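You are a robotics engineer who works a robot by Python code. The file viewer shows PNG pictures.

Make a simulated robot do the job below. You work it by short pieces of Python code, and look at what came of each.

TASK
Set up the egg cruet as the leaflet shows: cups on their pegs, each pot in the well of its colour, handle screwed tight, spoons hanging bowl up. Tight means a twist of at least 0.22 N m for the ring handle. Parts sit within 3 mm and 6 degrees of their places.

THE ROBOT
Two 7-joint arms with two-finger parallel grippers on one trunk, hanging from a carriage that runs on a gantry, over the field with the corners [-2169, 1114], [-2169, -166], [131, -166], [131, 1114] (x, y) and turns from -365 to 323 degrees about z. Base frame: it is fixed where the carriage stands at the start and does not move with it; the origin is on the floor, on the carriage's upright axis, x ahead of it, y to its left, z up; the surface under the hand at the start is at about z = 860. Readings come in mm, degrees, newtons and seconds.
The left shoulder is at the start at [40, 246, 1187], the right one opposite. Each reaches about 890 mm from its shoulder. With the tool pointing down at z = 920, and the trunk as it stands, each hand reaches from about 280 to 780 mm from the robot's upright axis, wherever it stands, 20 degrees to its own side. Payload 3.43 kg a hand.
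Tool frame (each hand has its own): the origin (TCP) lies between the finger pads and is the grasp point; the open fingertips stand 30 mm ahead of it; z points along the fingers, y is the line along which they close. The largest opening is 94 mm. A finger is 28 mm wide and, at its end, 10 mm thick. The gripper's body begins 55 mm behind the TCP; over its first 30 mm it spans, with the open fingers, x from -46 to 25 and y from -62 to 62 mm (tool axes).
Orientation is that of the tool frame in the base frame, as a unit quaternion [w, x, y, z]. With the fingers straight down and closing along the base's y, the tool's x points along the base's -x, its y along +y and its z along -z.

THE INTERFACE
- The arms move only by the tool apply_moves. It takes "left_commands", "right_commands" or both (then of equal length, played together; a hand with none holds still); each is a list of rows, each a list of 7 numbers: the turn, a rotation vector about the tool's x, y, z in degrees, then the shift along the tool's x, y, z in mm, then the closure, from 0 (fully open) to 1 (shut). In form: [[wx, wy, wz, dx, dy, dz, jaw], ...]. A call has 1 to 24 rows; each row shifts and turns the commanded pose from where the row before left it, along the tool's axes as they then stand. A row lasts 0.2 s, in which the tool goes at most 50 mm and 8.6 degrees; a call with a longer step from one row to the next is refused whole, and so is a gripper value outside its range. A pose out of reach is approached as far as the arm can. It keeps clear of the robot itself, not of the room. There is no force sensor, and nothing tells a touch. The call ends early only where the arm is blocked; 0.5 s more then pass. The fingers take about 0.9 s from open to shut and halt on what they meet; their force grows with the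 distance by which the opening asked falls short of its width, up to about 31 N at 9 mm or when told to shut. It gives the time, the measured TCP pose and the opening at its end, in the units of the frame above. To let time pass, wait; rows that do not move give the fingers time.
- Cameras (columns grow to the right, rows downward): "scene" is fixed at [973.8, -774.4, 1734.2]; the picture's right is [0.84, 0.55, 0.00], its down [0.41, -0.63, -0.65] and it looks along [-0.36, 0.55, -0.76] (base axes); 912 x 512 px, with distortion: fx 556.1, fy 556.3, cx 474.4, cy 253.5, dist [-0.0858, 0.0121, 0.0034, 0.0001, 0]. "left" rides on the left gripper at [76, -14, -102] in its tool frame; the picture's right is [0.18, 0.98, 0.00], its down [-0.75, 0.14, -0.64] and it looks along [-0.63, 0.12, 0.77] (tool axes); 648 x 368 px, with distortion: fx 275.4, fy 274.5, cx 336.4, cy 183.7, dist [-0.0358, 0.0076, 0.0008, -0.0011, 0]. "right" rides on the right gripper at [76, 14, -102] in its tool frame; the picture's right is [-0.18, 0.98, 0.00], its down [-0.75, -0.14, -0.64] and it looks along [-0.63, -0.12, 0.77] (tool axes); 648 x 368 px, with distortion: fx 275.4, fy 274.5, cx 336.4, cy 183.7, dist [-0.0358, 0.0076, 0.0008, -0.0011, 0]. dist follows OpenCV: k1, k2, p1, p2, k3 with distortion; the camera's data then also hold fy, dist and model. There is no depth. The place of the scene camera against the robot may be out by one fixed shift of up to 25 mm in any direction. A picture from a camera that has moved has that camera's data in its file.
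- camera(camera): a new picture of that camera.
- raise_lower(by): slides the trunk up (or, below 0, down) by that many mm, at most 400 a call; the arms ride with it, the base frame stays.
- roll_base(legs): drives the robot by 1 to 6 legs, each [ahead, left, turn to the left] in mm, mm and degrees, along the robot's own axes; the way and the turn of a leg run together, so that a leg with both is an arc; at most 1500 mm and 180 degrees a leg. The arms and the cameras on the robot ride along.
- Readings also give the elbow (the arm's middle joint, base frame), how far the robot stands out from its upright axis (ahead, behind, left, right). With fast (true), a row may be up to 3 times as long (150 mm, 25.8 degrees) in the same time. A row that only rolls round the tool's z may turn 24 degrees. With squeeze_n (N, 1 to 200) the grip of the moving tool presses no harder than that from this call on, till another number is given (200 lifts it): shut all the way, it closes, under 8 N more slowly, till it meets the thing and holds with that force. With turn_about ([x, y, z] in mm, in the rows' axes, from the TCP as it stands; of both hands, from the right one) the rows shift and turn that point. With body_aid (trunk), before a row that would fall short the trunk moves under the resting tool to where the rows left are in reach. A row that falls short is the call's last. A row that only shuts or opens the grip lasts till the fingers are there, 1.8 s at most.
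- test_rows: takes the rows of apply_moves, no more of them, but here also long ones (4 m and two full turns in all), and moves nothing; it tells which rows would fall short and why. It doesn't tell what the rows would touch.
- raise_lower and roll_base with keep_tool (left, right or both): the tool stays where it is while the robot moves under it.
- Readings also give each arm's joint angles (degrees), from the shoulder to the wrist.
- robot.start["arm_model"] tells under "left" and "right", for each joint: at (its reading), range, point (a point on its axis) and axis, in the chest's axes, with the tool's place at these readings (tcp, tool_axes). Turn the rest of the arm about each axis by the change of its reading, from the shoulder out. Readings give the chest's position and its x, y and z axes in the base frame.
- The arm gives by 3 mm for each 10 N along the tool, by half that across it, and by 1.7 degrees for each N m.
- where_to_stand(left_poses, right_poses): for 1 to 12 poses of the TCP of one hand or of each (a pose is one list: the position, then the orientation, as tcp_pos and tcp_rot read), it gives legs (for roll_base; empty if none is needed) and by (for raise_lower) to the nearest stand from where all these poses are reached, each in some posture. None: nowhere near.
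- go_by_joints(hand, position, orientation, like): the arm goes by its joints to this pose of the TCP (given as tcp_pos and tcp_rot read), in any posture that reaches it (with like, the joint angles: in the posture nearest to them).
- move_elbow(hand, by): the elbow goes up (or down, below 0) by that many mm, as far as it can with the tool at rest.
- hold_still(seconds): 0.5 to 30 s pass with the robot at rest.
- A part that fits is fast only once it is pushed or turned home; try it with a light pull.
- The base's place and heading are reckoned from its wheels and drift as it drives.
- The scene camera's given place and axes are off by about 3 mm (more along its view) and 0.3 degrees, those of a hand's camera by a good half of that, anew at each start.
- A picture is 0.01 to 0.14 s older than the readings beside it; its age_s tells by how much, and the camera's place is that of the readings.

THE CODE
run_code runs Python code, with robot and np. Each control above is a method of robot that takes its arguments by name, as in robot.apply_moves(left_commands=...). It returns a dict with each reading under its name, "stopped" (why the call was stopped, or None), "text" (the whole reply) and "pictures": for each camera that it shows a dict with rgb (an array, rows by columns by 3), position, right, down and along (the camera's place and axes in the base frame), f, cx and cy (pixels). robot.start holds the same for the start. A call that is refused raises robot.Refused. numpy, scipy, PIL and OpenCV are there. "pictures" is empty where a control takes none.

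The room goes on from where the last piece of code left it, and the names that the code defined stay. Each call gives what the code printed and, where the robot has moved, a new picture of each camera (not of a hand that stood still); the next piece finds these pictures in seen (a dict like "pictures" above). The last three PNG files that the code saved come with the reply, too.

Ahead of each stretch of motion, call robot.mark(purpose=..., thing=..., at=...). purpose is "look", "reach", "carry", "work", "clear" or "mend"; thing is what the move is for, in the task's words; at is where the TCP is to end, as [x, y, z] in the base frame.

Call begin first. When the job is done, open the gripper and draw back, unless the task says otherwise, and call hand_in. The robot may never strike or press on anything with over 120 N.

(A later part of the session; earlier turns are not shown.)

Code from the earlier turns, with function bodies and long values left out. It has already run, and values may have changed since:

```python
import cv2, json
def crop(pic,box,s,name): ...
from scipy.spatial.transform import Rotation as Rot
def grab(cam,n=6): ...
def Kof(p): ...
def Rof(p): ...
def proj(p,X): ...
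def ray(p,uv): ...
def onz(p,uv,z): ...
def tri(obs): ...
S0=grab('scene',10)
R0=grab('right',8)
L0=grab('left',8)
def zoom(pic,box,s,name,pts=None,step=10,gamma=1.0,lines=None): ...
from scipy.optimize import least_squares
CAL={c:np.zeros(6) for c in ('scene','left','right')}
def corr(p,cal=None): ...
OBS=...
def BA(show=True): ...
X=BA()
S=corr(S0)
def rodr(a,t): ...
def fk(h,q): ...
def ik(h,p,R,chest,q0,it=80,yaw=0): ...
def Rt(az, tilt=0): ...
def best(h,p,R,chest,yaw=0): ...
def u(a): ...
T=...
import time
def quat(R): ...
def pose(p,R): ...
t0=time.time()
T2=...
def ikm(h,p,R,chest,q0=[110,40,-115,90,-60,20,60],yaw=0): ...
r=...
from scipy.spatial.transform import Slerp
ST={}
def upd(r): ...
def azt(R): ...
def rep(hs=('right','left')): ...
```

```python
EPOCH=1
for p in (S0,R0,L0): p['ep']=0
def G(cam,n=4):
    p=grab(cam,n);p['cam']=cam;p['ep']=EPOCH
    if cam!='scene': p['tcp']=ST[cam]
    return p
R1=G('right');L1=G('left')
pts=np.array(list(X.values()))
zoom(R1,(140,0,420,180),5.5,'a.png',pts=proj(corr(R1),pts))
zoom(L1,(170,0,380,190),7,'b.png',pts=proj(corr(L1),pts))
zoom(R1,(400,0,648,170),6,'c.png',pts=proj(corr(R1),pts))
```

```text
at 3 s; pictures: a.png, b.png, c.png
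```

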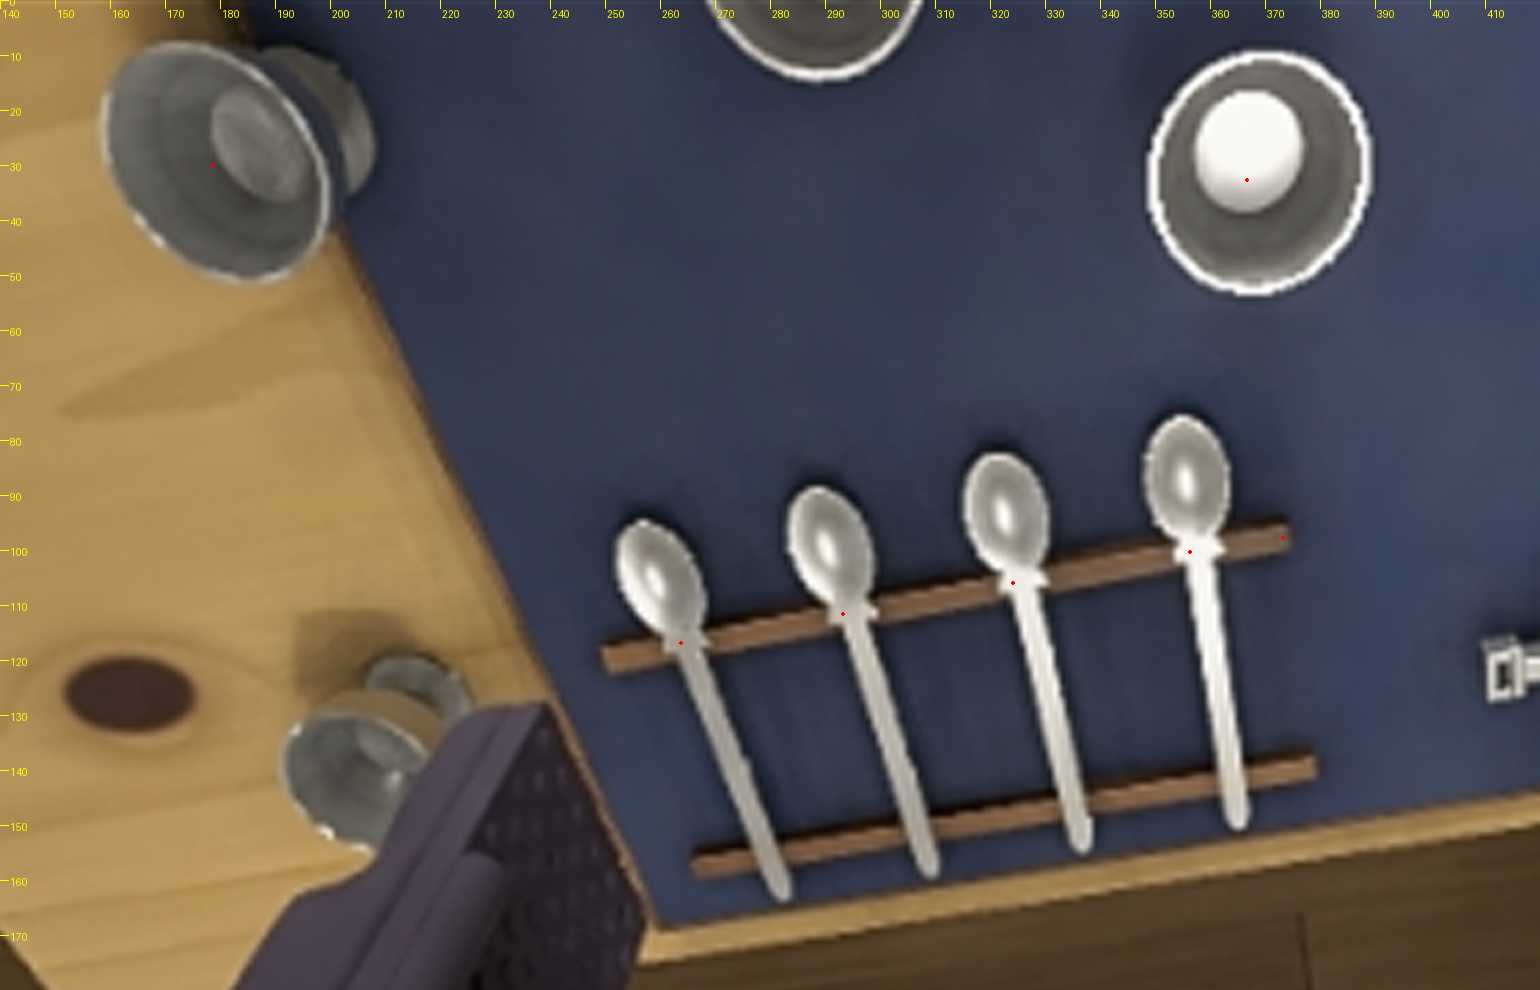

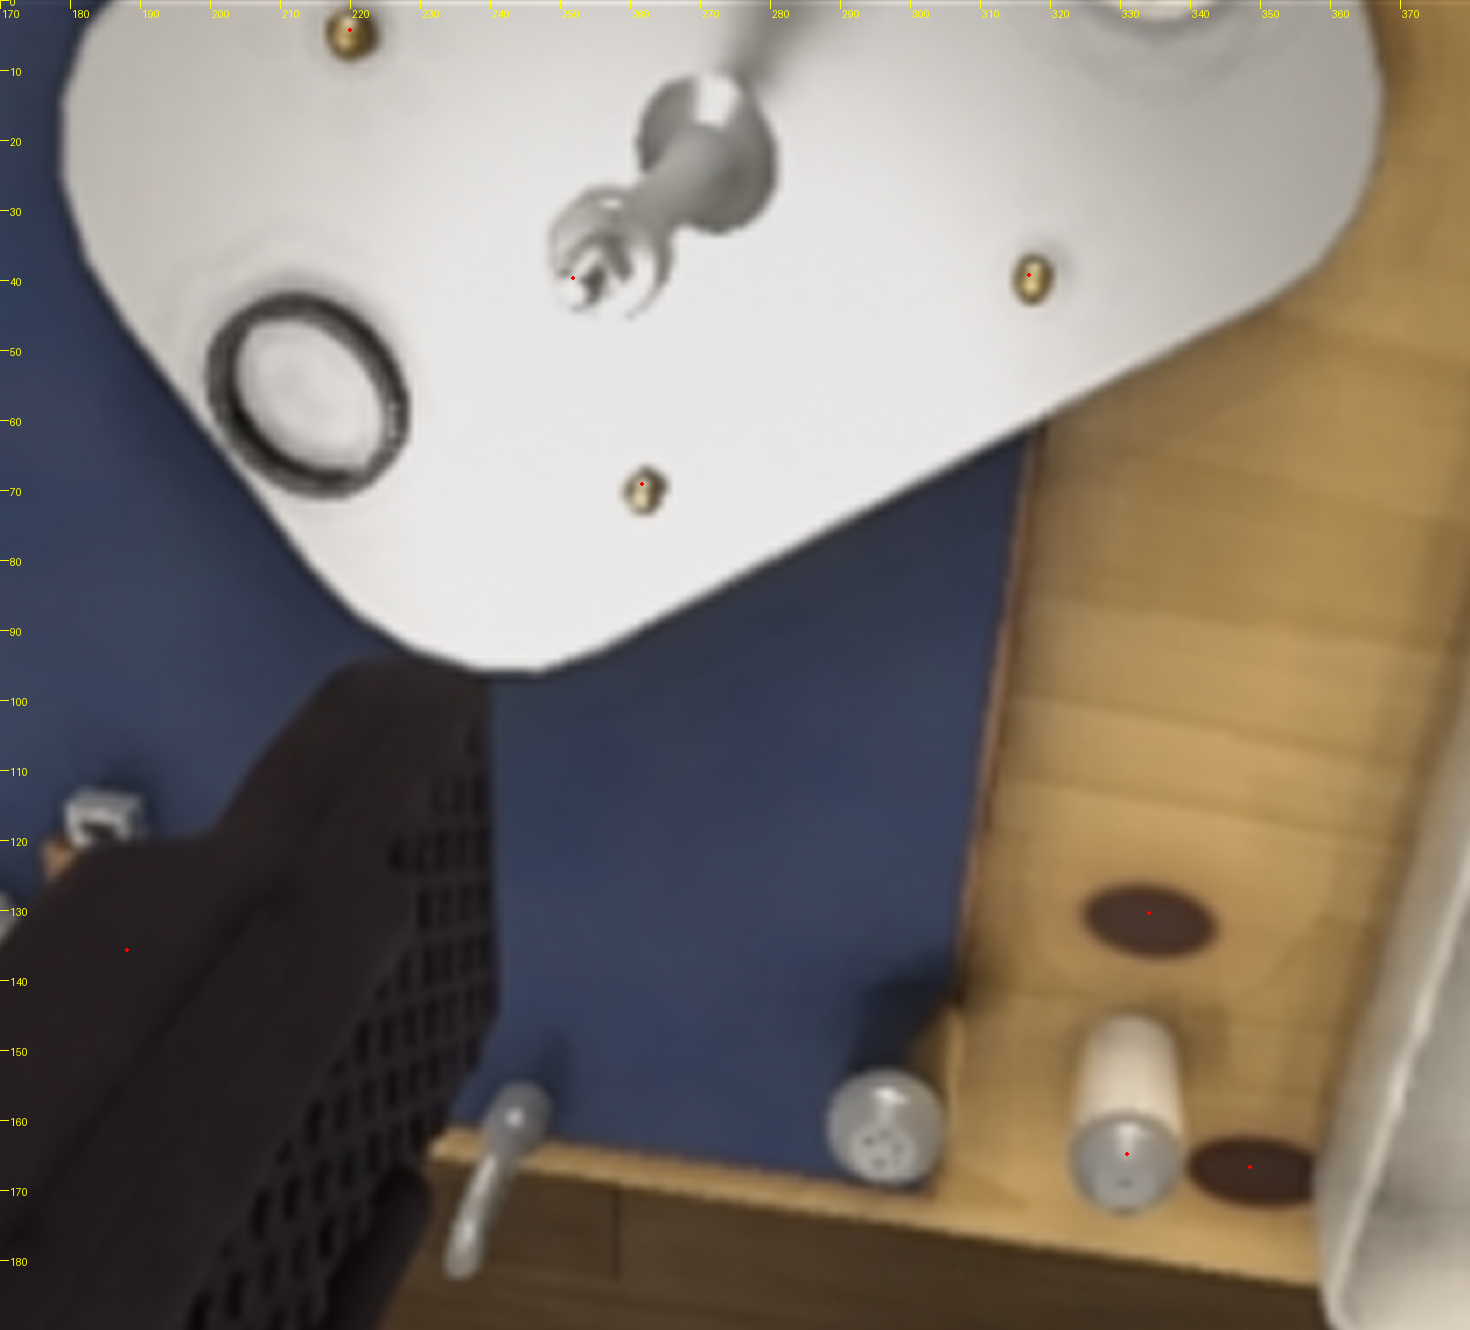

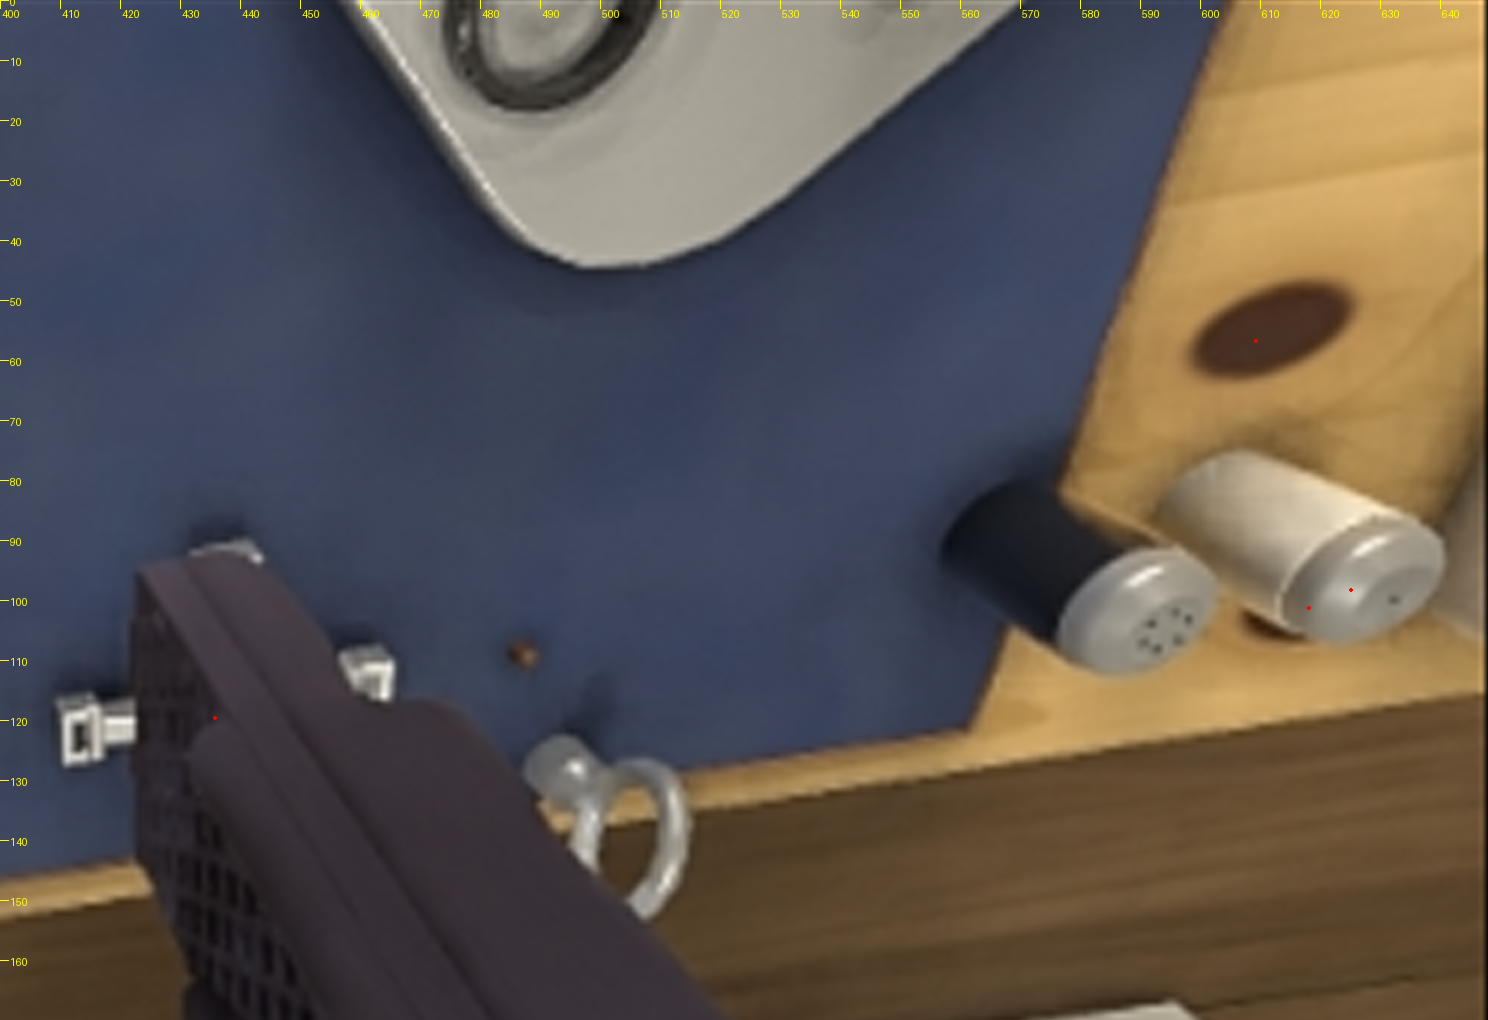

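```python
CMD={'right':[np.array([582.3,-317.6,1169.3]),Rt(180),0.0],'left':[np.array([509.8,38.2,1211.9]),Rt(180),0.0]}
LOG=[]
def jw(gap): return float(np.clip(1-gap/94.,0,1))
def plan(h,wps,gap=None,v=45,w=8.0,blend=35,vend=None,gapfrom=0.0,gapto=0.7,start=None):
    p0,R0_,j0=start or CMD[h]
    ps=[np.array(p0,float)];Rs=[R0_]
    for wp in wps:
        if isinstance(wp,tuple) and len(wp)==2: ps.append(np.array(wp[0],float));Rs.append(wp[1])
        else: ps.append(np.array(wp,float));Rs.append(Rs[-1])
    # dense path, corners rounded by smoothing in path parameter
    P=[];Q=[]
    for i in range(len(ps)-1):
        rv=Rot.from_matrix(Rs[i].T@Rs[i+1]).as_rotvec()
        L=max(np.linalg.norm(ps[i+1]-ps[i]),np.degrees(np.linalg.norm(rv))*2,1e-6);n=max(2,int(L*2))
        t=np.arange(n)/n
        P+=list(ps[i]+t[:,None]*(ps[i+1]-ps[i]));Q+=list((Rot.from_matrix(Rs[i])*Rot.from_rotvec(t[:,None]*rv)).as_quat())
    P.append(ps[-1]);Q.append(Rot.from_matrix(Rs[-1]).as_quat());P=np.array(P);Q=np.array(Q)
    for i in range(1,len(Q)):
        if Q[i]@Q[i-1]<0:Q[i]=-Q[i]
    N=len(P)
    if len(ps)>2 and blend>0:
        A=np.c_[P,Q];cs=np.vstack([np.zeros(7),np.cumsum(A,0)]);i=np.arange(N);k=np.minimum(np.minimum(i,N-1-i),int(blend*2))
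        A=(cs[i+k+1]-cs[i-k])/(2*k+1)[:,None];P,Q=A[:,:3],A[:,3:]
    RQ=Rot.from_quat(Q);dr=np.degrees((RQ[:-1].inv()*RQ[1:]).as_rotvec())
    dp=np.linalg.norm(np.diff(P,axis=0),axis=1)
    c=np.maximum(dp/v,np.linalg.norm(dr,axis=1)/w)+1e-9   # rows at full speed
    s=np.r_[0,np.cumsum(c)];sm=(s[1:]+s[:-1])/2;tot=s[-1]
    sp=np.minimum(1,np.minimum(np.sqrt(2*.6*sm+.02),np.sqrt(2*(vend or .45)*(tot-sm)+.01)))
    tt=np.r_[0,np.cumsum(c/sp)];n=max(1,int(np.ceil(tt[-1])))
    idx=np.interp(np.arange(1,n+1)/n*tt[-1],tt,np.arange(N))
    PP=np.array([np.interp(idx,np.arange(N),P[:,k]) for k in range(3)]).T
    RR=Slerp(np.arange(N),RQ)(np.clip(idx,0,N-1)).as_matrix()
    j1=j0 if gap is None else jw(gap)
    f=np.clip((np.arange(1,n+1)/n-gapfrom)/max(1e-6,gapto-gapfrom),0,1)
    return [(PP[i],RR[i],j0+(j1-j0)*f[i]) for i in range(n)]
def torows(h,seq):
    p,R,_=CMD[h];rows=[]
    for pn,Rn,j in seq:
        rows.append([*np.degrees(Rot.from_matrix(R.T@Rn).as_rotvec()).tolist(),*(R.T@(pn-p)).tolist(),float(j)]);p,R=pn,Rn
    return rows
def pad(seqs):
    n=max(len(s) for s in seqs.values());return {h:s+[s[-1]]*(n-len(s)) for h,s in seqs.items()},n
def test(**seqs):
    seqs,n=pad(seqs)
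    if n>24:
        k=int(np.ceil(n/24));seqs={h:s[::-1][::k][::-1] for h,s in seqs.items()}
    r=robot.test_rows(**{h+'_commands':torows(h,s) for h,s in seqs.items()});print('TEST',n,'rows:',r['text'][:600]);return r
def run(sq=None,**seqs):
    seqs,n=pad(seqs)
    for i in range(0,n,24):
        kw={h+'_commands':torows(h,s[i:i+24]) for h,s in seqs.items()}
        if sq is not None: kw['squeeze_n']=sq
        r=upd(robot.apply_moves(**kw))
        for h,s in seqs.items(): CMD[h]=list(s[i:i+24][-1])
        bad=r['stopped'] or any(np.linalg.norm(ST[h][0]-CMD[h][0])>8 for h in seqs)
        if bad: print('!!!',r['text']);break
    for h in seqs:
        e=ST[h][0]-CMD[h][0];er=np.degrees(Rot.from_matrix(ST[h][1]@CMD[h][1].T).as_rotvec());LOG.append((h,CMD[h][0].copy(),e,er))
        print(h,'cmd',CMD[h][0],'err',e,np.round(er,2).tolist(),'gap',r[h+'_finger_gap'],'q',np.round(r[h+'_joint angles']).astype(int).tolist(),'el',np.round(r[h+'_elbow']),'ch',r['chest position'],'t',r['time'])
    return not bad
def grip(h,gap,sq=None):
    p,R,j=CMD[h];return run(sq=sq,**{h:[(p,R,jw(gap))]})
a=plan('right',[((576,-278.5,990),Rt(225))],gap=64)
b=plan('left',[((690,160,1140),Rt(290))],gap=55)
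test(right=a,left=b)
```

```text
TEST 16 rows: every row is in reach
at 3 s; pictures: scene
```

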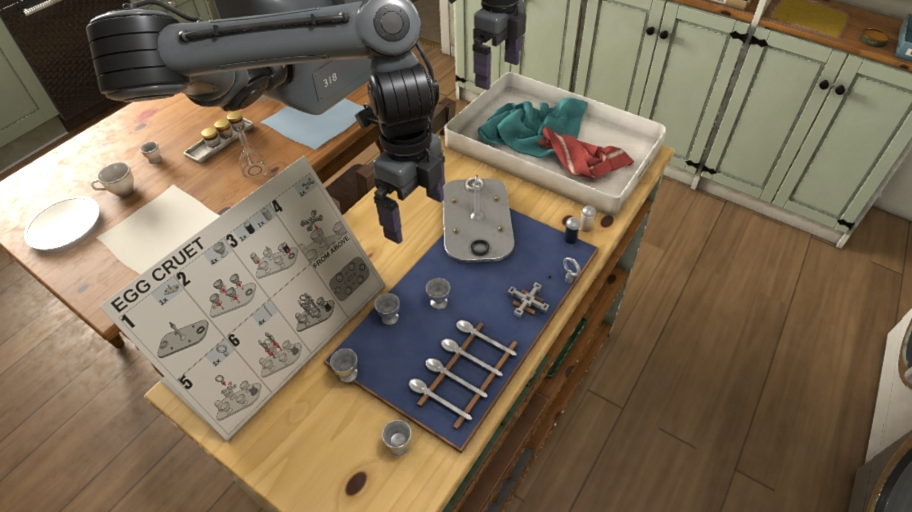

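```python
robot.mark(purpose='reach',thing='first egg cup',at=[576,-278,936])
run(right=a,left=b)
R2=G('right');L2=G('left')
zoom(R2,(150,0,500,240),4,'a.png',pts=proj(corr(R2),pts))
```

```text
right cmd [ 576.  -278.5  990. ] err [1.2 1.7 0.6] [-0.11, -0.04, -0.23] gap 63.3 q [121, 40, -128, 114, -65, 14, 114] el [ 409. -487. 1364.] ch [126.4, -41.0, 1241.1] t 6.5
left cmd [ 690.  160. 1140.] err [ 0.2 -0.5 -1.4] [0.19, -0.13, 0.04] gap 54.9 q [131, 20, -132, 83, -71, 41, -105] el [ 422.  300. 1439.] ch [126.4, -41.0, 1241.1] t 6.5
at 7 s; pictures: scene, right, left, a.png
```

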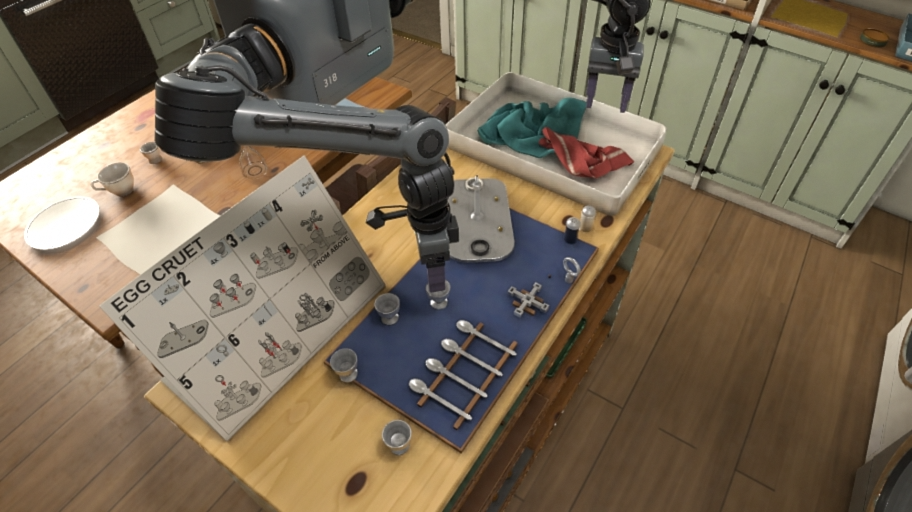

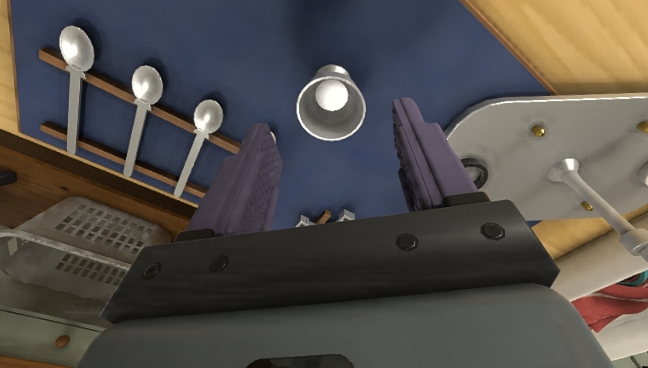

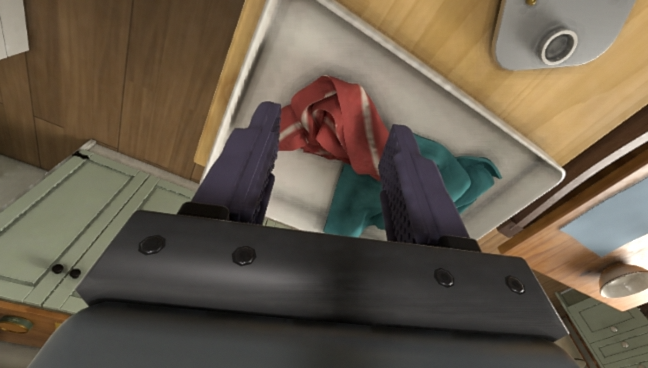

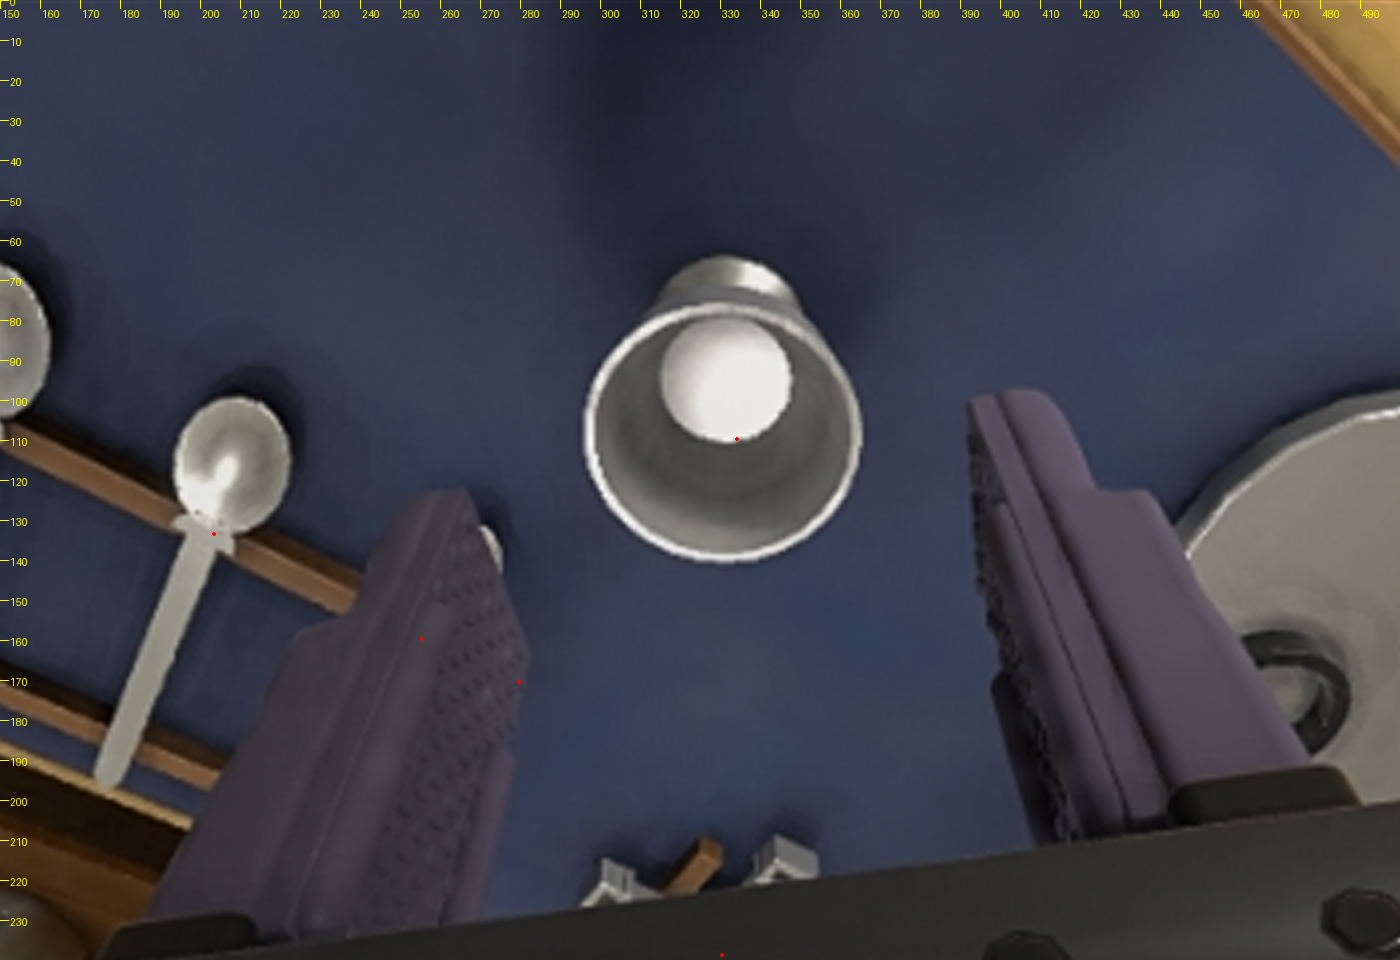

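```python
from scipy.ndimage import map_coordinates, gaussian_filter1d
def proj(p,X):
    c=(np.atleast_2d(np.array(X,float))-p['position'])@Rof(p).T
    x=c[:,0]/c[:,2];y=c[:,1]/c[:,2];k1,k2,p1,p2,k3=p['dist'];r2=x*x+y*y;f=1+k1*r2+k2*r2*r2+k3*r2**3
    return np.c_[p['f']*(x*f+2*p1*x*y+p2*(r2+2*x*x))+p['cx'],p['fy']*(y*f+p1*(r2+2*y*y)+2*p2*x*y)+p['cy']]
def gray(p): return p['rgb'].astype(float).mean(2)
def circ(c,r,a0=0,a1=360,n=72):
    t=np.radians(np.linspace(a0,a1,n));return np.array(c,float)+r*np.c_[np.cos(t),np.sin(t),0*t]
def samp(g,uv): return map_coordinates(g,[uv[...,1],uv[...,0]],order=3,mode='nearest')
def fitcirc(p,c,r,mode='ridge',arcs=((0,360),),win=3.,fixr=False,g=None):
    g=gray(p) if g is None else g;c=np.array(c,float)
    t=np.radians(np.concatenate([np.arange(a,b,4.) for a,b in arcs]));d=np.c_[np.cos(t),np.sin(t),0*t]
    for it,wn in enumerate((win,win*.6,min(win*.5,1.5))):
        o=np.arange(-wn,wn+.01,.1);Xs=c+d[:,None,:]*(r+o)[None,:,None]
        pr=gaussian_filter1d(samp(g,proj(p,Xs.reshape(-1,3))).reshape(len(t),-1),2,axis=1,mode='nearest')
        sc={'ridge':pr,'dark':-pr,'out':-np.gradient(pr,axis=1),'in':np.gradient(pr,axis=1),'abs':abs(np.gradient(pr,axis=1))}[mode]
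        k=sc.argmax(1);ok=(k>0)&(k<len(o)-1);E=Xs[np.arange(len(t)),k][ok]
        f=lambda x:np.linalg.norm(E[:,:2]-x[:2],axis=1)-(r if fixr else x[2])
        s=least_squares(f,[c[0],c[1],r],loss='cauchy',f_scale=.25);c[:2]=s.x[:2];r=r if fixr else s.x[2]
    return c,r,float(np.median(abs(s.fun))),int(ok.sum())
for nm,p in (('S0',S0),('R0',R0),('L0',L0),('R1',R1),('L1',L1),('R2',R2)):
    c,r,e,n=fitcirc(corr(p),(576.5,-279,921.5),20.5,win=3.5);print(nm,c,round(r,2),round(e,2),n)
q=corr(R2);c,r,e,n=fitcirc(q,(577.5,-281,921.5),20.5)
p,R=R2['tcp']
def tl(p,Xt):
    P_,R_=p['tcp'];return P_+np.array(Xt,float)@R_.T
fing=lambda g:[proj(q,tl(R2,[(14,s*g/2,0),(14,s*g/2,30),(-14,s*g/2,30),(-14,s*g/2,0)])) for s in (1,-1)]
zoom(R2,(230,50,440,220),7,'a.png',lines=[proj(q,circ(c,r))]+fing(63.3))
zoom(R2,(430,70,648,270),7,'b.png',pts=proj(q,pts))
zoom(L2,(470,0,648,100),8,'c.png',pts=proj(corr(L2),pts))
```

```text
S0 [ 577.7 -278.6  921.5] 21.47 0.21 90
R0 [ 578.4 -279.2  921.5] 21.97 0.11 90
L0 [ 578.1 -281.2  921.5] 21.9 0.2 76
R1 [ 577.  -277.   921.5] 22.06 0.1 90
L1 [ 578.7 -281.8  921.5] 22.06 0.15 81
R2 [ 578.8 -281.2  921.5] 22.01 0.1 90
at 7 s; pictures: a.png, b.png, c.png
```

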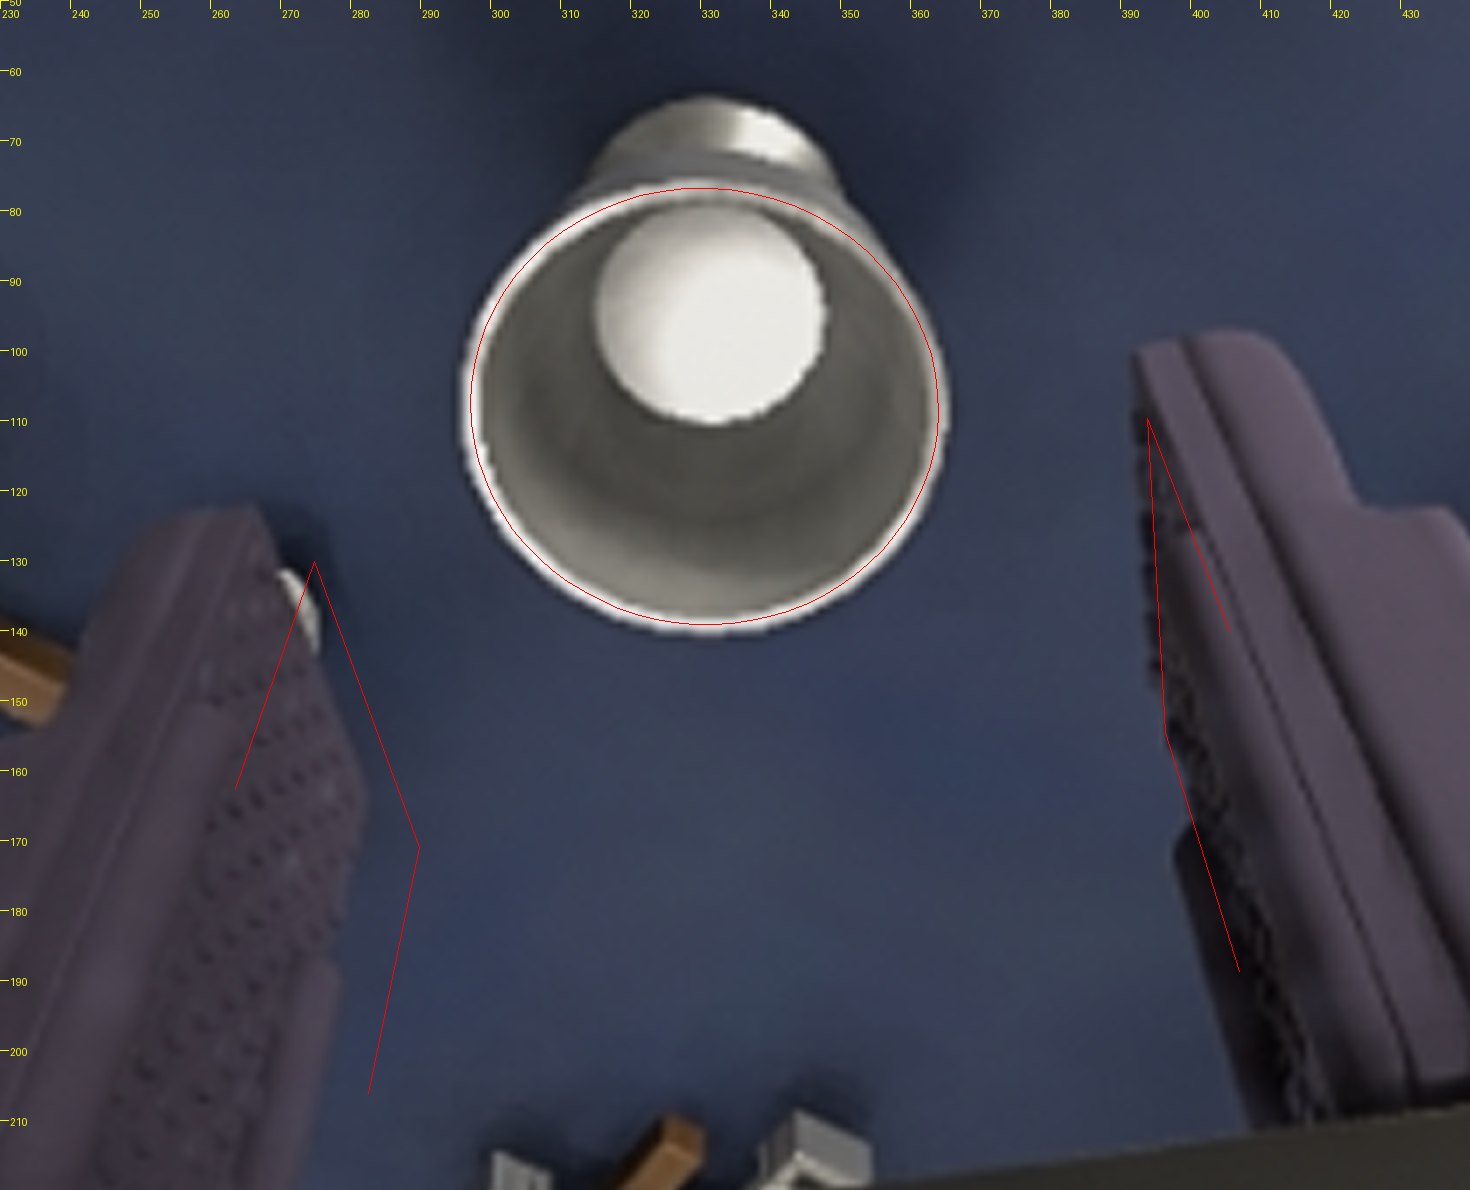

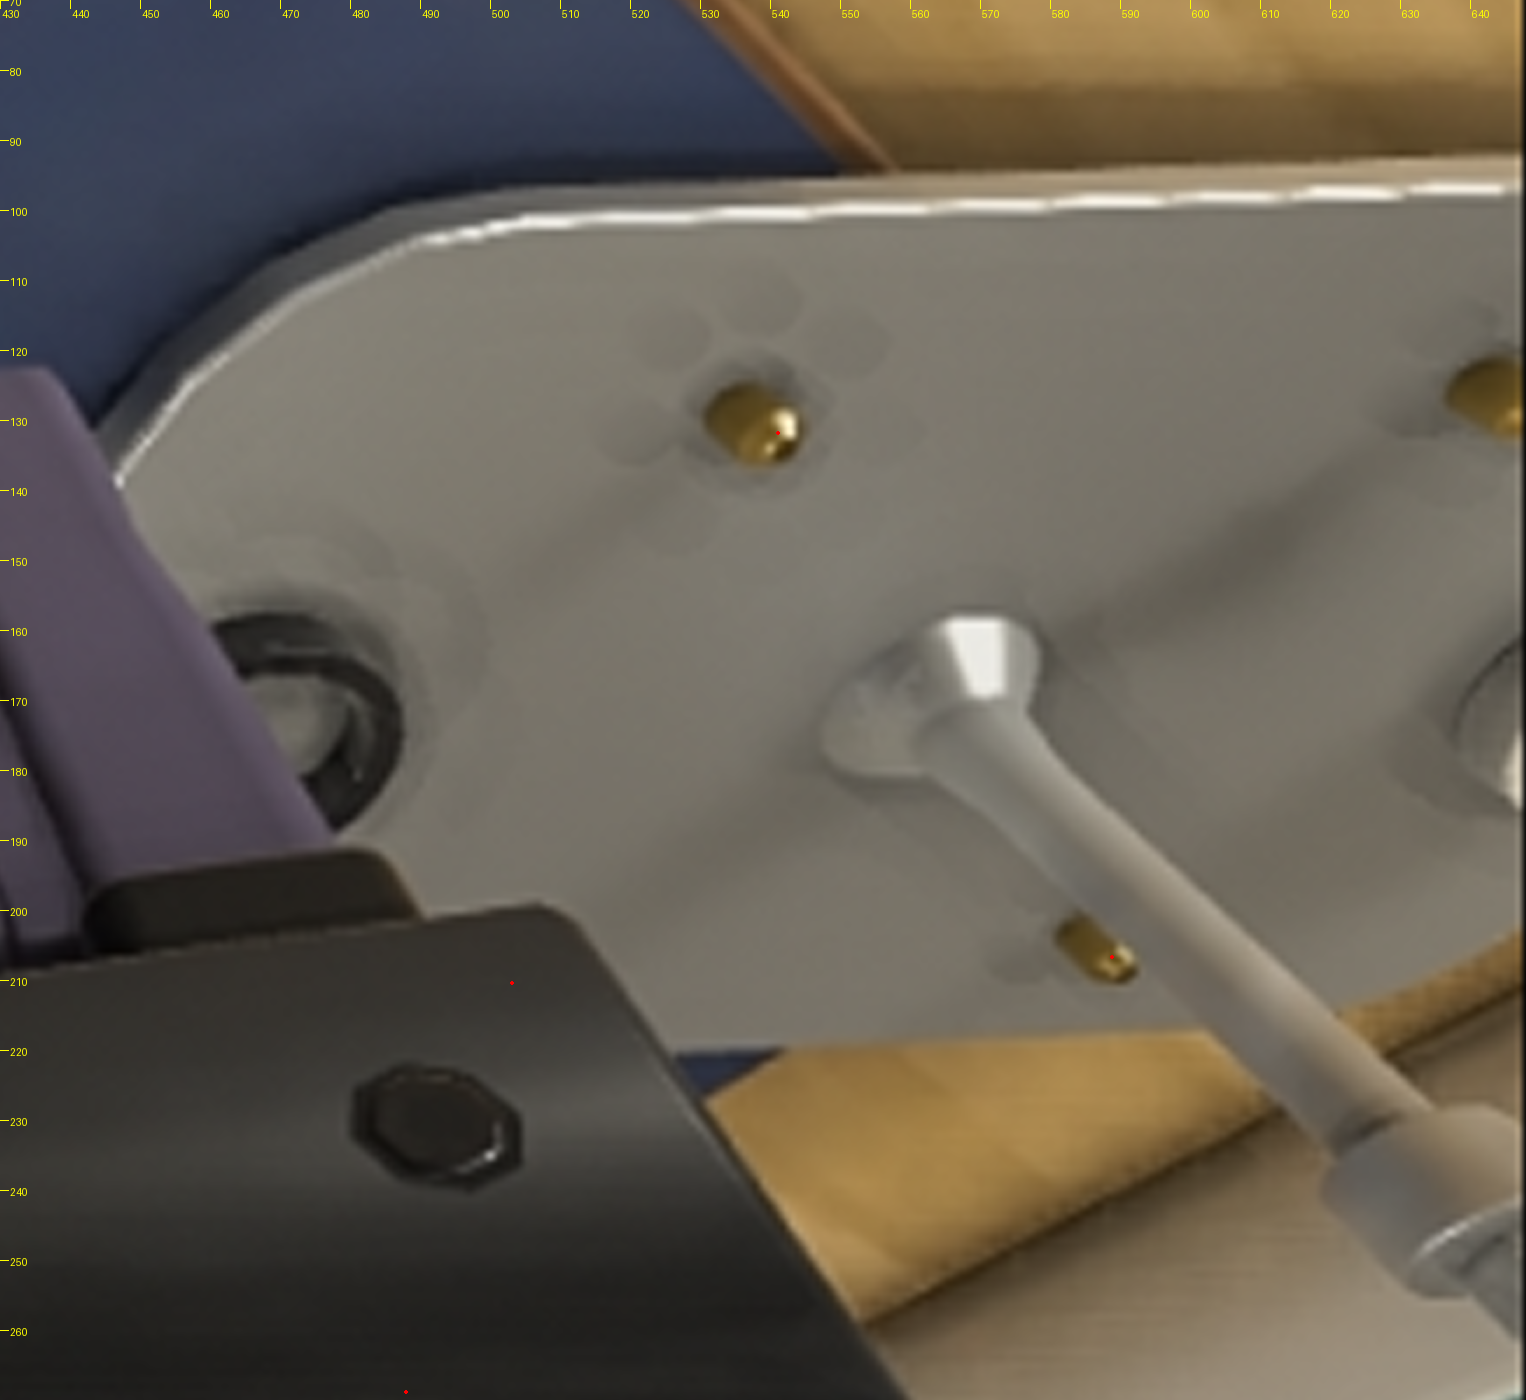

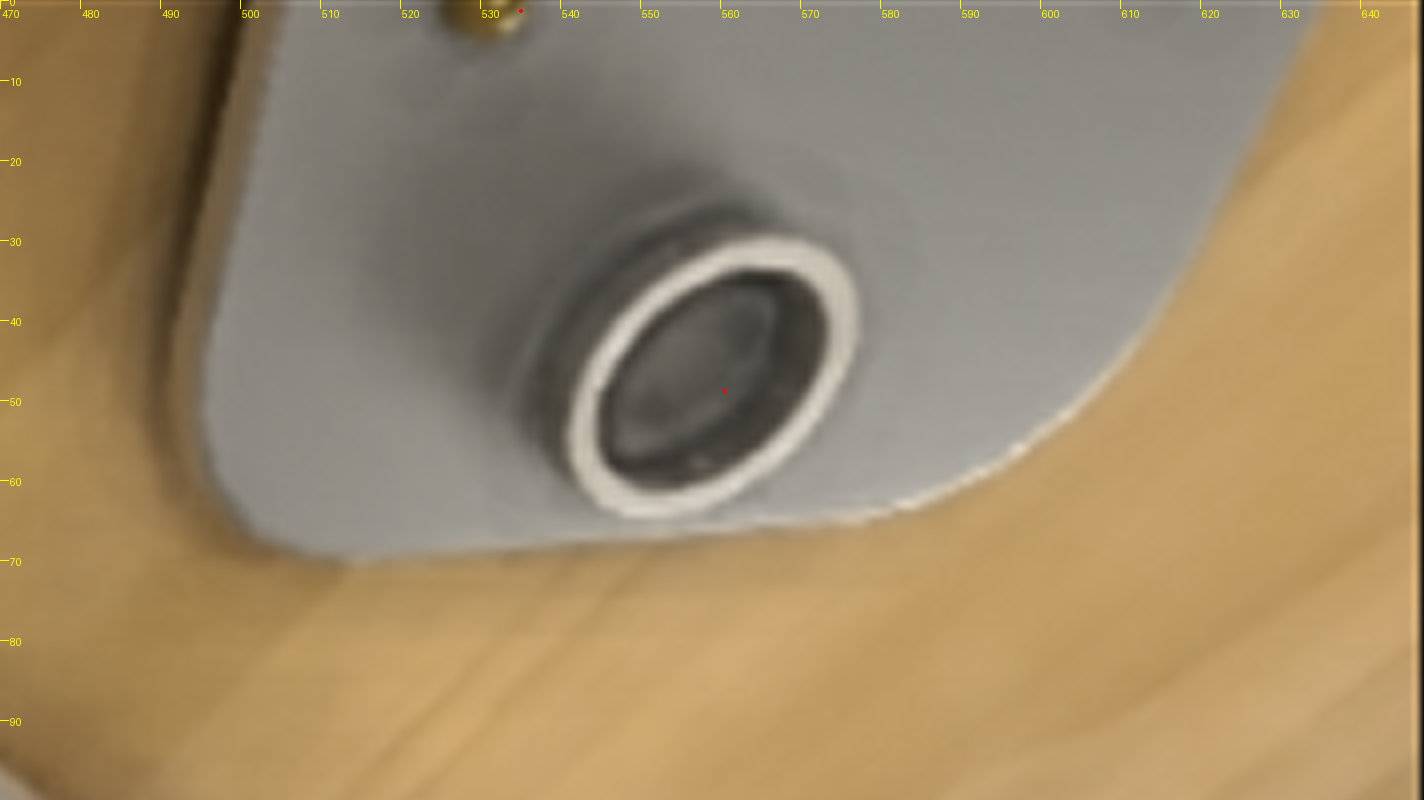

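```python
def peg(p,X0,rad=9):
    q=corr(p);uv=proj(q,X0)[0];d=np.linalg.norm(np.array(X0)-q['position']);s=rad*q['f']/d*1.25
    a=p['rgb'].astype(float);sc=(a[...,0]+a[...,1]-2*a[...,2])/(a.sum(2)+40)
    yy,xx=np.mgrid[:a.shape[0],:a.shape[1]]
    for it in range(3):
        rr=np.hypot(xx-uv[0],yy-uv[1]);bg=np.median(sc[(rr>s)&(rr<s*1.3)]);m=(rr<s)&(sc>bg+0.45*(np.percentile(sc[rr<s],97)-bg))
        hull=cv2.convexHull(np.c_[xx[m],yy[m]].astype(np.float32));M=cv2.moments(hull);uv=np.array([M['m10'],M['m01']])/M['m00']
    return tuple(uv)
def cupobs(p,c,r=22.):
    q=corr(p);c,r,e,n=fitcirc(q,c,r,win=4);return tuple(proj(q,c)[0])
OBS['c1']=[(p,cupobs(p,(578,-280,921.5))) for p in (S0,R0,L0,R1,L1,R2)]
OBS['c2']=[(p,cupobs(p,(522,-358,921.5))) for p in (S0,R0)]
OBS['c3']=[(p,cupobs(p,(534,-490,921.5))) for p in (S0,R0,R1)]
for n,ps in (('pA',(S0,L0)),('pB',(S0,R0,L0,L1,R2)),('pC',(S0,R0,L0,L1,R2)),('pD',(S0,R0,L1))):
    OBS[n]=[(p,peg(p,X[n],7)) for p in ps]
OBS['s1']+=[(R1,(358,99.7))];OBS['s2']+=[(R1,(326,105.5)),(R2,(201.3,133.3))];OBS['s3']+=[(R1,(295,111.2))];OBS['s4']+=[(R1,(264.7,116.7))]
OBS['k1']+=[(R1,(612,55)),(L1,(334.4,131.6))];OBS['k2']+=[(L1,(349.7,167.3))]
OBS['k3']=[(S0,(356,482.7)),(R1,(163.5,126.2))]
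OBS['rail']+=[(R1,(374.5,97.3))]
OBS['wW']+=[(L2,(559,47))]
OBS['salt']=[(R1,(632.3,99.8)),(L1,(330.8,168.8))]
OBS['pep']=[(R1,(594,105.1)),(L1,(296,163.9))]
OBS['corn']=[(S0,(549.1,276)),(R1,(487.2,108.9))]
# finger tip corners (pixel) : cam, gap, -y finger, +y finger
FING=[(R0,94.2,(238.5,128),(422.8,94.5)),(R2,63.3,(266,122.3),(392,100)),(L0,93.9,(239.8,97.3),(429,131))]
for p,h in ((R0,'right'),(L0,'left')):
    q=robot.start[h+'_tcp_rot'];p['tcp']=(np.array(robot.start[h+'_tcp_pos']),Rot.from_quat(q[1:]+q[:1]).as_matrix())
EP={}
def corr(p,cal=None,off=None,ep=None):
    c=(cal or CAL)[p['cam']];R=Rof(p);q=dict(p)
    Rn=(R.T@Rot.from_rotvec(np.radians(c[:3])).as_matrix()).T;pos=p['position']+R.T@c[3:]
    if p['cam']!='scene':
        t,Rtool=p['tcp']
        o=p.get('off') if off is None else off
        if o is not None:
            D=Rot.from_rotvec(np.radians(o[:3])).as_matrix();pos=t+o[3:]+D@(pos-t);Rn=Rn@D.T;t=t+o[3:];Rtool=D@Rtool
        e=(ep or EP).get(p['ep'])
        if e is not None:
            D=rodr([0,0,1],np.radians(e[2]));sh=np.r_[e[:2],0];pos=D@pos+sh;Rn=Rn@D.T;t=D@t+sh;Rtool=D@Rtool
        q['tcp']=(t,Rtool)
    q['position']=pos;q['right'],q['down'],q['along']=Rn;return q
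def BA(show=True,WORLD=1):
    names=list(OBS);X0=np.array([tri([(corr(p),uv) for p,uv in OBS[n]])[0] for n in names]);cams=['scene','left','right']
    pics={}
    for i,n in enumerate(names):
        for p,uv in OBS[n]: pics.setdefault(id(p),[p,[],[]]);pics[id(p)][1].append(i);pics[id(p)][2].append(uv)
    pics=list(pics.values());hp=[k for k in pics if k[0]['cam']!='scene'];eps=sorted({k[0]['ep'] for k in hp}-{WORLD})
    sig=np.r_[[.3]*3,[14]*3,[.2]*3,[2]*3,[.2]*3,[2]*3,np.tile([.1,.1,.1,.8,.8,.8],len(hp)),np.tile([3,3,.2],len(eps)),[20,20,5]];m=len(sig)
    def un(x):
        return {c:x[6*i:6*i+6] for i,c in enumerate(cams)},{id(k[0]):x[18+6*i:24+6*i] for i,k in enumerate(hp)},{**{e:x[18+6*len(hp)+3*i:21+6*len(hp)+3*i] for i,e in enumerate(eps)},-1:None},x[m-3:m],x[m:].reshape(-1,3)
    def f(x):
        cal,off,ep,fg,Xs=un(x);r=[x[:m]/sig]
        for p,ii,uv in pics: r.append((proj(corr(p,cal,off.get(id(p)),ep),Xs[ii])-uv).ravel()/0.45)
        for p,g,ua,ub in FING:
            q=corr(p,cal);r.append((proj(q,tl(q,[(14+fg[0],s*(g+fg[2])/2,30+fg[1]) for s in (-1,1)]))-[ua,ub]).ravel()/.7)
        return np.concatenate(r)
    x0=np.r_[np.concatenate([CAL[c] for c in cams]),np.concatenate([k[0].get('off',np.zeros(6)) for k in hp]),np.zeros(3*len(eps)+3),X0.ravel()]
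    s=least_squares(f,x0,loss='soft_l1',f_scale=2,max_nfev=25);cal,off,ep,fg,Xs=un(s.x);CAL.update(cal);EP.clear();EP.update(ep)
    for k in hp:k[0]['off']=off[id(k[0])]
    X={n:Xs[i] for i,n in enumerate(names)}
    sd=np.sqrt(np.diag(np.linalg.inv(s.jac.T@s.jac)))
    for i,c in enumerate(cams): print(c,np.round(CAL[c],2).tolist(),np.round(sd[6*i:6*i+6],2).tolist())
    print('ep',ep,'finger',fg,sd[m-3:m])
    if show:
        for k in hp: print(k[0]['cam'],k[0]['tcp'][0],np.round(k[0]['off'],2).tolist())
        for n in names: print(n,X[n],[np.round(proj(corr(p),X[n])[0]-uv,1).tolist() for p,uv in OBS[n]])
    return X
X=BA()
q=corr(R2);c,r,e,n=fitcirc(q,X['c1'],22);print(c,r,'in tool',(c-q['tcp'][0])@q['tcp'][1],q['tcp'][0])
```

```text
scene [-0.08, -0.06, 0.0, 11.95, -11.84, -2.4] [0.21, 0.2, 0.17, 4.26, 4.24, 4.2]
left [-0.1, -0.16, -0.17, 1.58, 0.73, 3.12] [0.15, 0.12, 0.12, 0.56, 1.37, 1.48]
right [-0.02, -0.01, 0.1, 3.01, 2.92, 0.22] [0.14, 0.14, 0.12, 0.56, 1.42, 1.44]
ep {0: array([-0.4,  0.4,  0. ]), -1: None} finger [-0.8 -0.8  3.5] [1.5 3.  1.7]
left [ 384.1   79.2 1157.2] [-0.08, -0.07, -0.01, 0.17, 0.2, 0.89]
right [ 456.  -277.3 1114.5] [0.04, 0.01, 0.04, -0.2, -0.17, -0.54]
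left [ 509.6   37.8 1211.6] [0.0, 0.04, 0.01, -0.21, 0.14, -0.45]
right [ 577.2 -276.8  990.6] [0.01, -0.01, -0.01, 0.62, 0.74, 0.27]
right [ 582.3 -317.8 1170. ] [-0.04, 0.01, -0.06, -0.07, -1.07, -0.37]
left [ 690.2  159.5 1138.6] [-0.01, 0.03, -0.01, -0.29, 0.01, 0.22]
pA [454.3 -39.8 889.4] [[0.2, -0.0], [-0.1, -0.1]]
pB [529.4  16.3 890.2] [[0.0, -0.2], [0.0, 0.1], [-0.1, 0.0], [0.1, 0.0], [-0.0, -0.2]]
pC [ 509.8 -115.2  891.5] [[-0.1, -0.0], [-0.3, -0.2], [0.0, 0.1], [0.1, -0.1], [0.0, 0.2]]
pD [585.3 -59.1 891.9] [[-0.1, -0.1], [-0.1, 0.2], [0.2, -0.1]]
s1 [ 673.6 -300.   887.9] [[0.0, -0.3], [-0.3, 0.4], [0.3, -0.3], [-0.1, -0.0]]
s2 [ 674. -348.  887.] [[0.4, -0.2], [-0.2, 0.0], [0.0, -0.2], [-0.2, -0.1], [0.0, 0.0]]
s3 [ 674.2 -395.8  886.5] [[0.5, -0.1], [0.0, -0.1], [-0.1, -0.0], [-0.3, -0.1]]
s4 [ 674.4 -443.   886.3] [[-0.1, 0.4], [0.6, -0.1], [-0.5, 0.1], [0.3, -0.1]]
k1 [681.6  67.7 864.8] [[0.2, 0.1], [-0.0, -0.1], [-0.1, 0.2], [0.0, -0.4]]
k2 [757.3 112.1 864.5] [[-0.3, 0.1], [0.6, 0.2], [-0.4, 0.1]]
mc [ 482.  -492.5  874. ] [[0.3, 0.0], [-0.2, -0.1]]
c1 [ 579.9 -276.6  924.4] [[-0.4, -0.2], [-0.2, -0.2], [0.3, 0.3], [-0.2, -0.1], [-0.0, 0.2], [0.0, 0.1]]
c2 [ 523.9 -356.   924.3] [[0.1, -0.0], [-0.1, -0.0]]
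c3 [ 536.9 -488.4  924.9] [[-0.3, -0.0], [0.3, 0.0], [-0.1, 0.0]]
tip [518.2 -48.4 999.5] [[0.0, -0.1], [-0.0, -0.0]]
car [ 723.2 -185.6  893.6] [[-0.1, 0.1], [0.1, 0.1]]
wW [460.4  30.3 891.1] [[-0.0, 0.3], [0.1, 0.1], [0.1, 0.1]]
rail [ 676.5 -275.2  882.8] [[0.2, 0.2], [0.1, -0.3], [-0.4, 0.2], [0.2, -0.1]]
salt [724.7  69.6 922.6] [[0.0, 0.0], [0.0, -0.0]]
k3 [ 667.3 -622.7  865.2] [[-0.3, -0.0], [0.2, 0.1]]
pep [716.5   8.7 934.4] [[0.0, 0.1], [0.0, -0.1]]
corn [ 728.  -105.6  878.6] [[0.0, -0.0], [-0.0, -0.0]]
[ 579.9 -276.7  924.4] 21.933794059776083 in tool [-1.1 -1.8 66.5] [ 577.8 -276.1  990.9]
at 7 s; pictures: none, as the robot has not moved
```

```python
def rel(h,q,c,want):
    # commanded position that brings world point c to tool coordinates want (same orientation)
    t,R=q['tcp'];return CMD[h][0]+(c-(t+R@np.array(want,float)))
tgt=rel('right',q,c,(-0.5,0,14));print(tgt)
run(right=plan('right',[tgt+[0,0,25],tgt],v=30,blend=8))
robot.mark(purpose='reach',thing='first egg cup',at=tgt.tolist())
grip('right',0,sq=12)
R3=G('right');q=corr(R3);c3,r,e,n=fitcirc(q,c,22,arcs=((-20,110),(160,290)));print(c3,r,e,n,(c3-q['tcp'][0])@q['tcp'][1])
zoom(R3,(230,60,440,230),6,'a.png',lines=[proj(q,circ(c3,r))])
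```

```text
[ 577.7 -279.5  937.5]
right cmd [ 577.7 -279.5  937.5] err [-0.7 -1.5  0.1] [-0.11, -0.04, -0.23] gap 63.3 q [111, 41, -126, 111, -64, 7, 112] el [ 425. -488. 1324.] ch [126.1, -39.7, 1242.2] t 7.7
right cmd [ 577.7 -279.5  937.5] err [-0.6 -1.6  0. ] [0.04, -0.11, -0.23] gap 0.2 q [111, 41, -126, 111, -64, 7, 112] el [ 425. -488. 1324.] ch [126.0, -39.7, 1242.2] t 11.1
[ 580.2 -276.5  924.4] 22.822304041952385 0.5953487806966002 26 [-5.4  1.1 13.2]
at 11 s; pictures: scene, right, a.png
```

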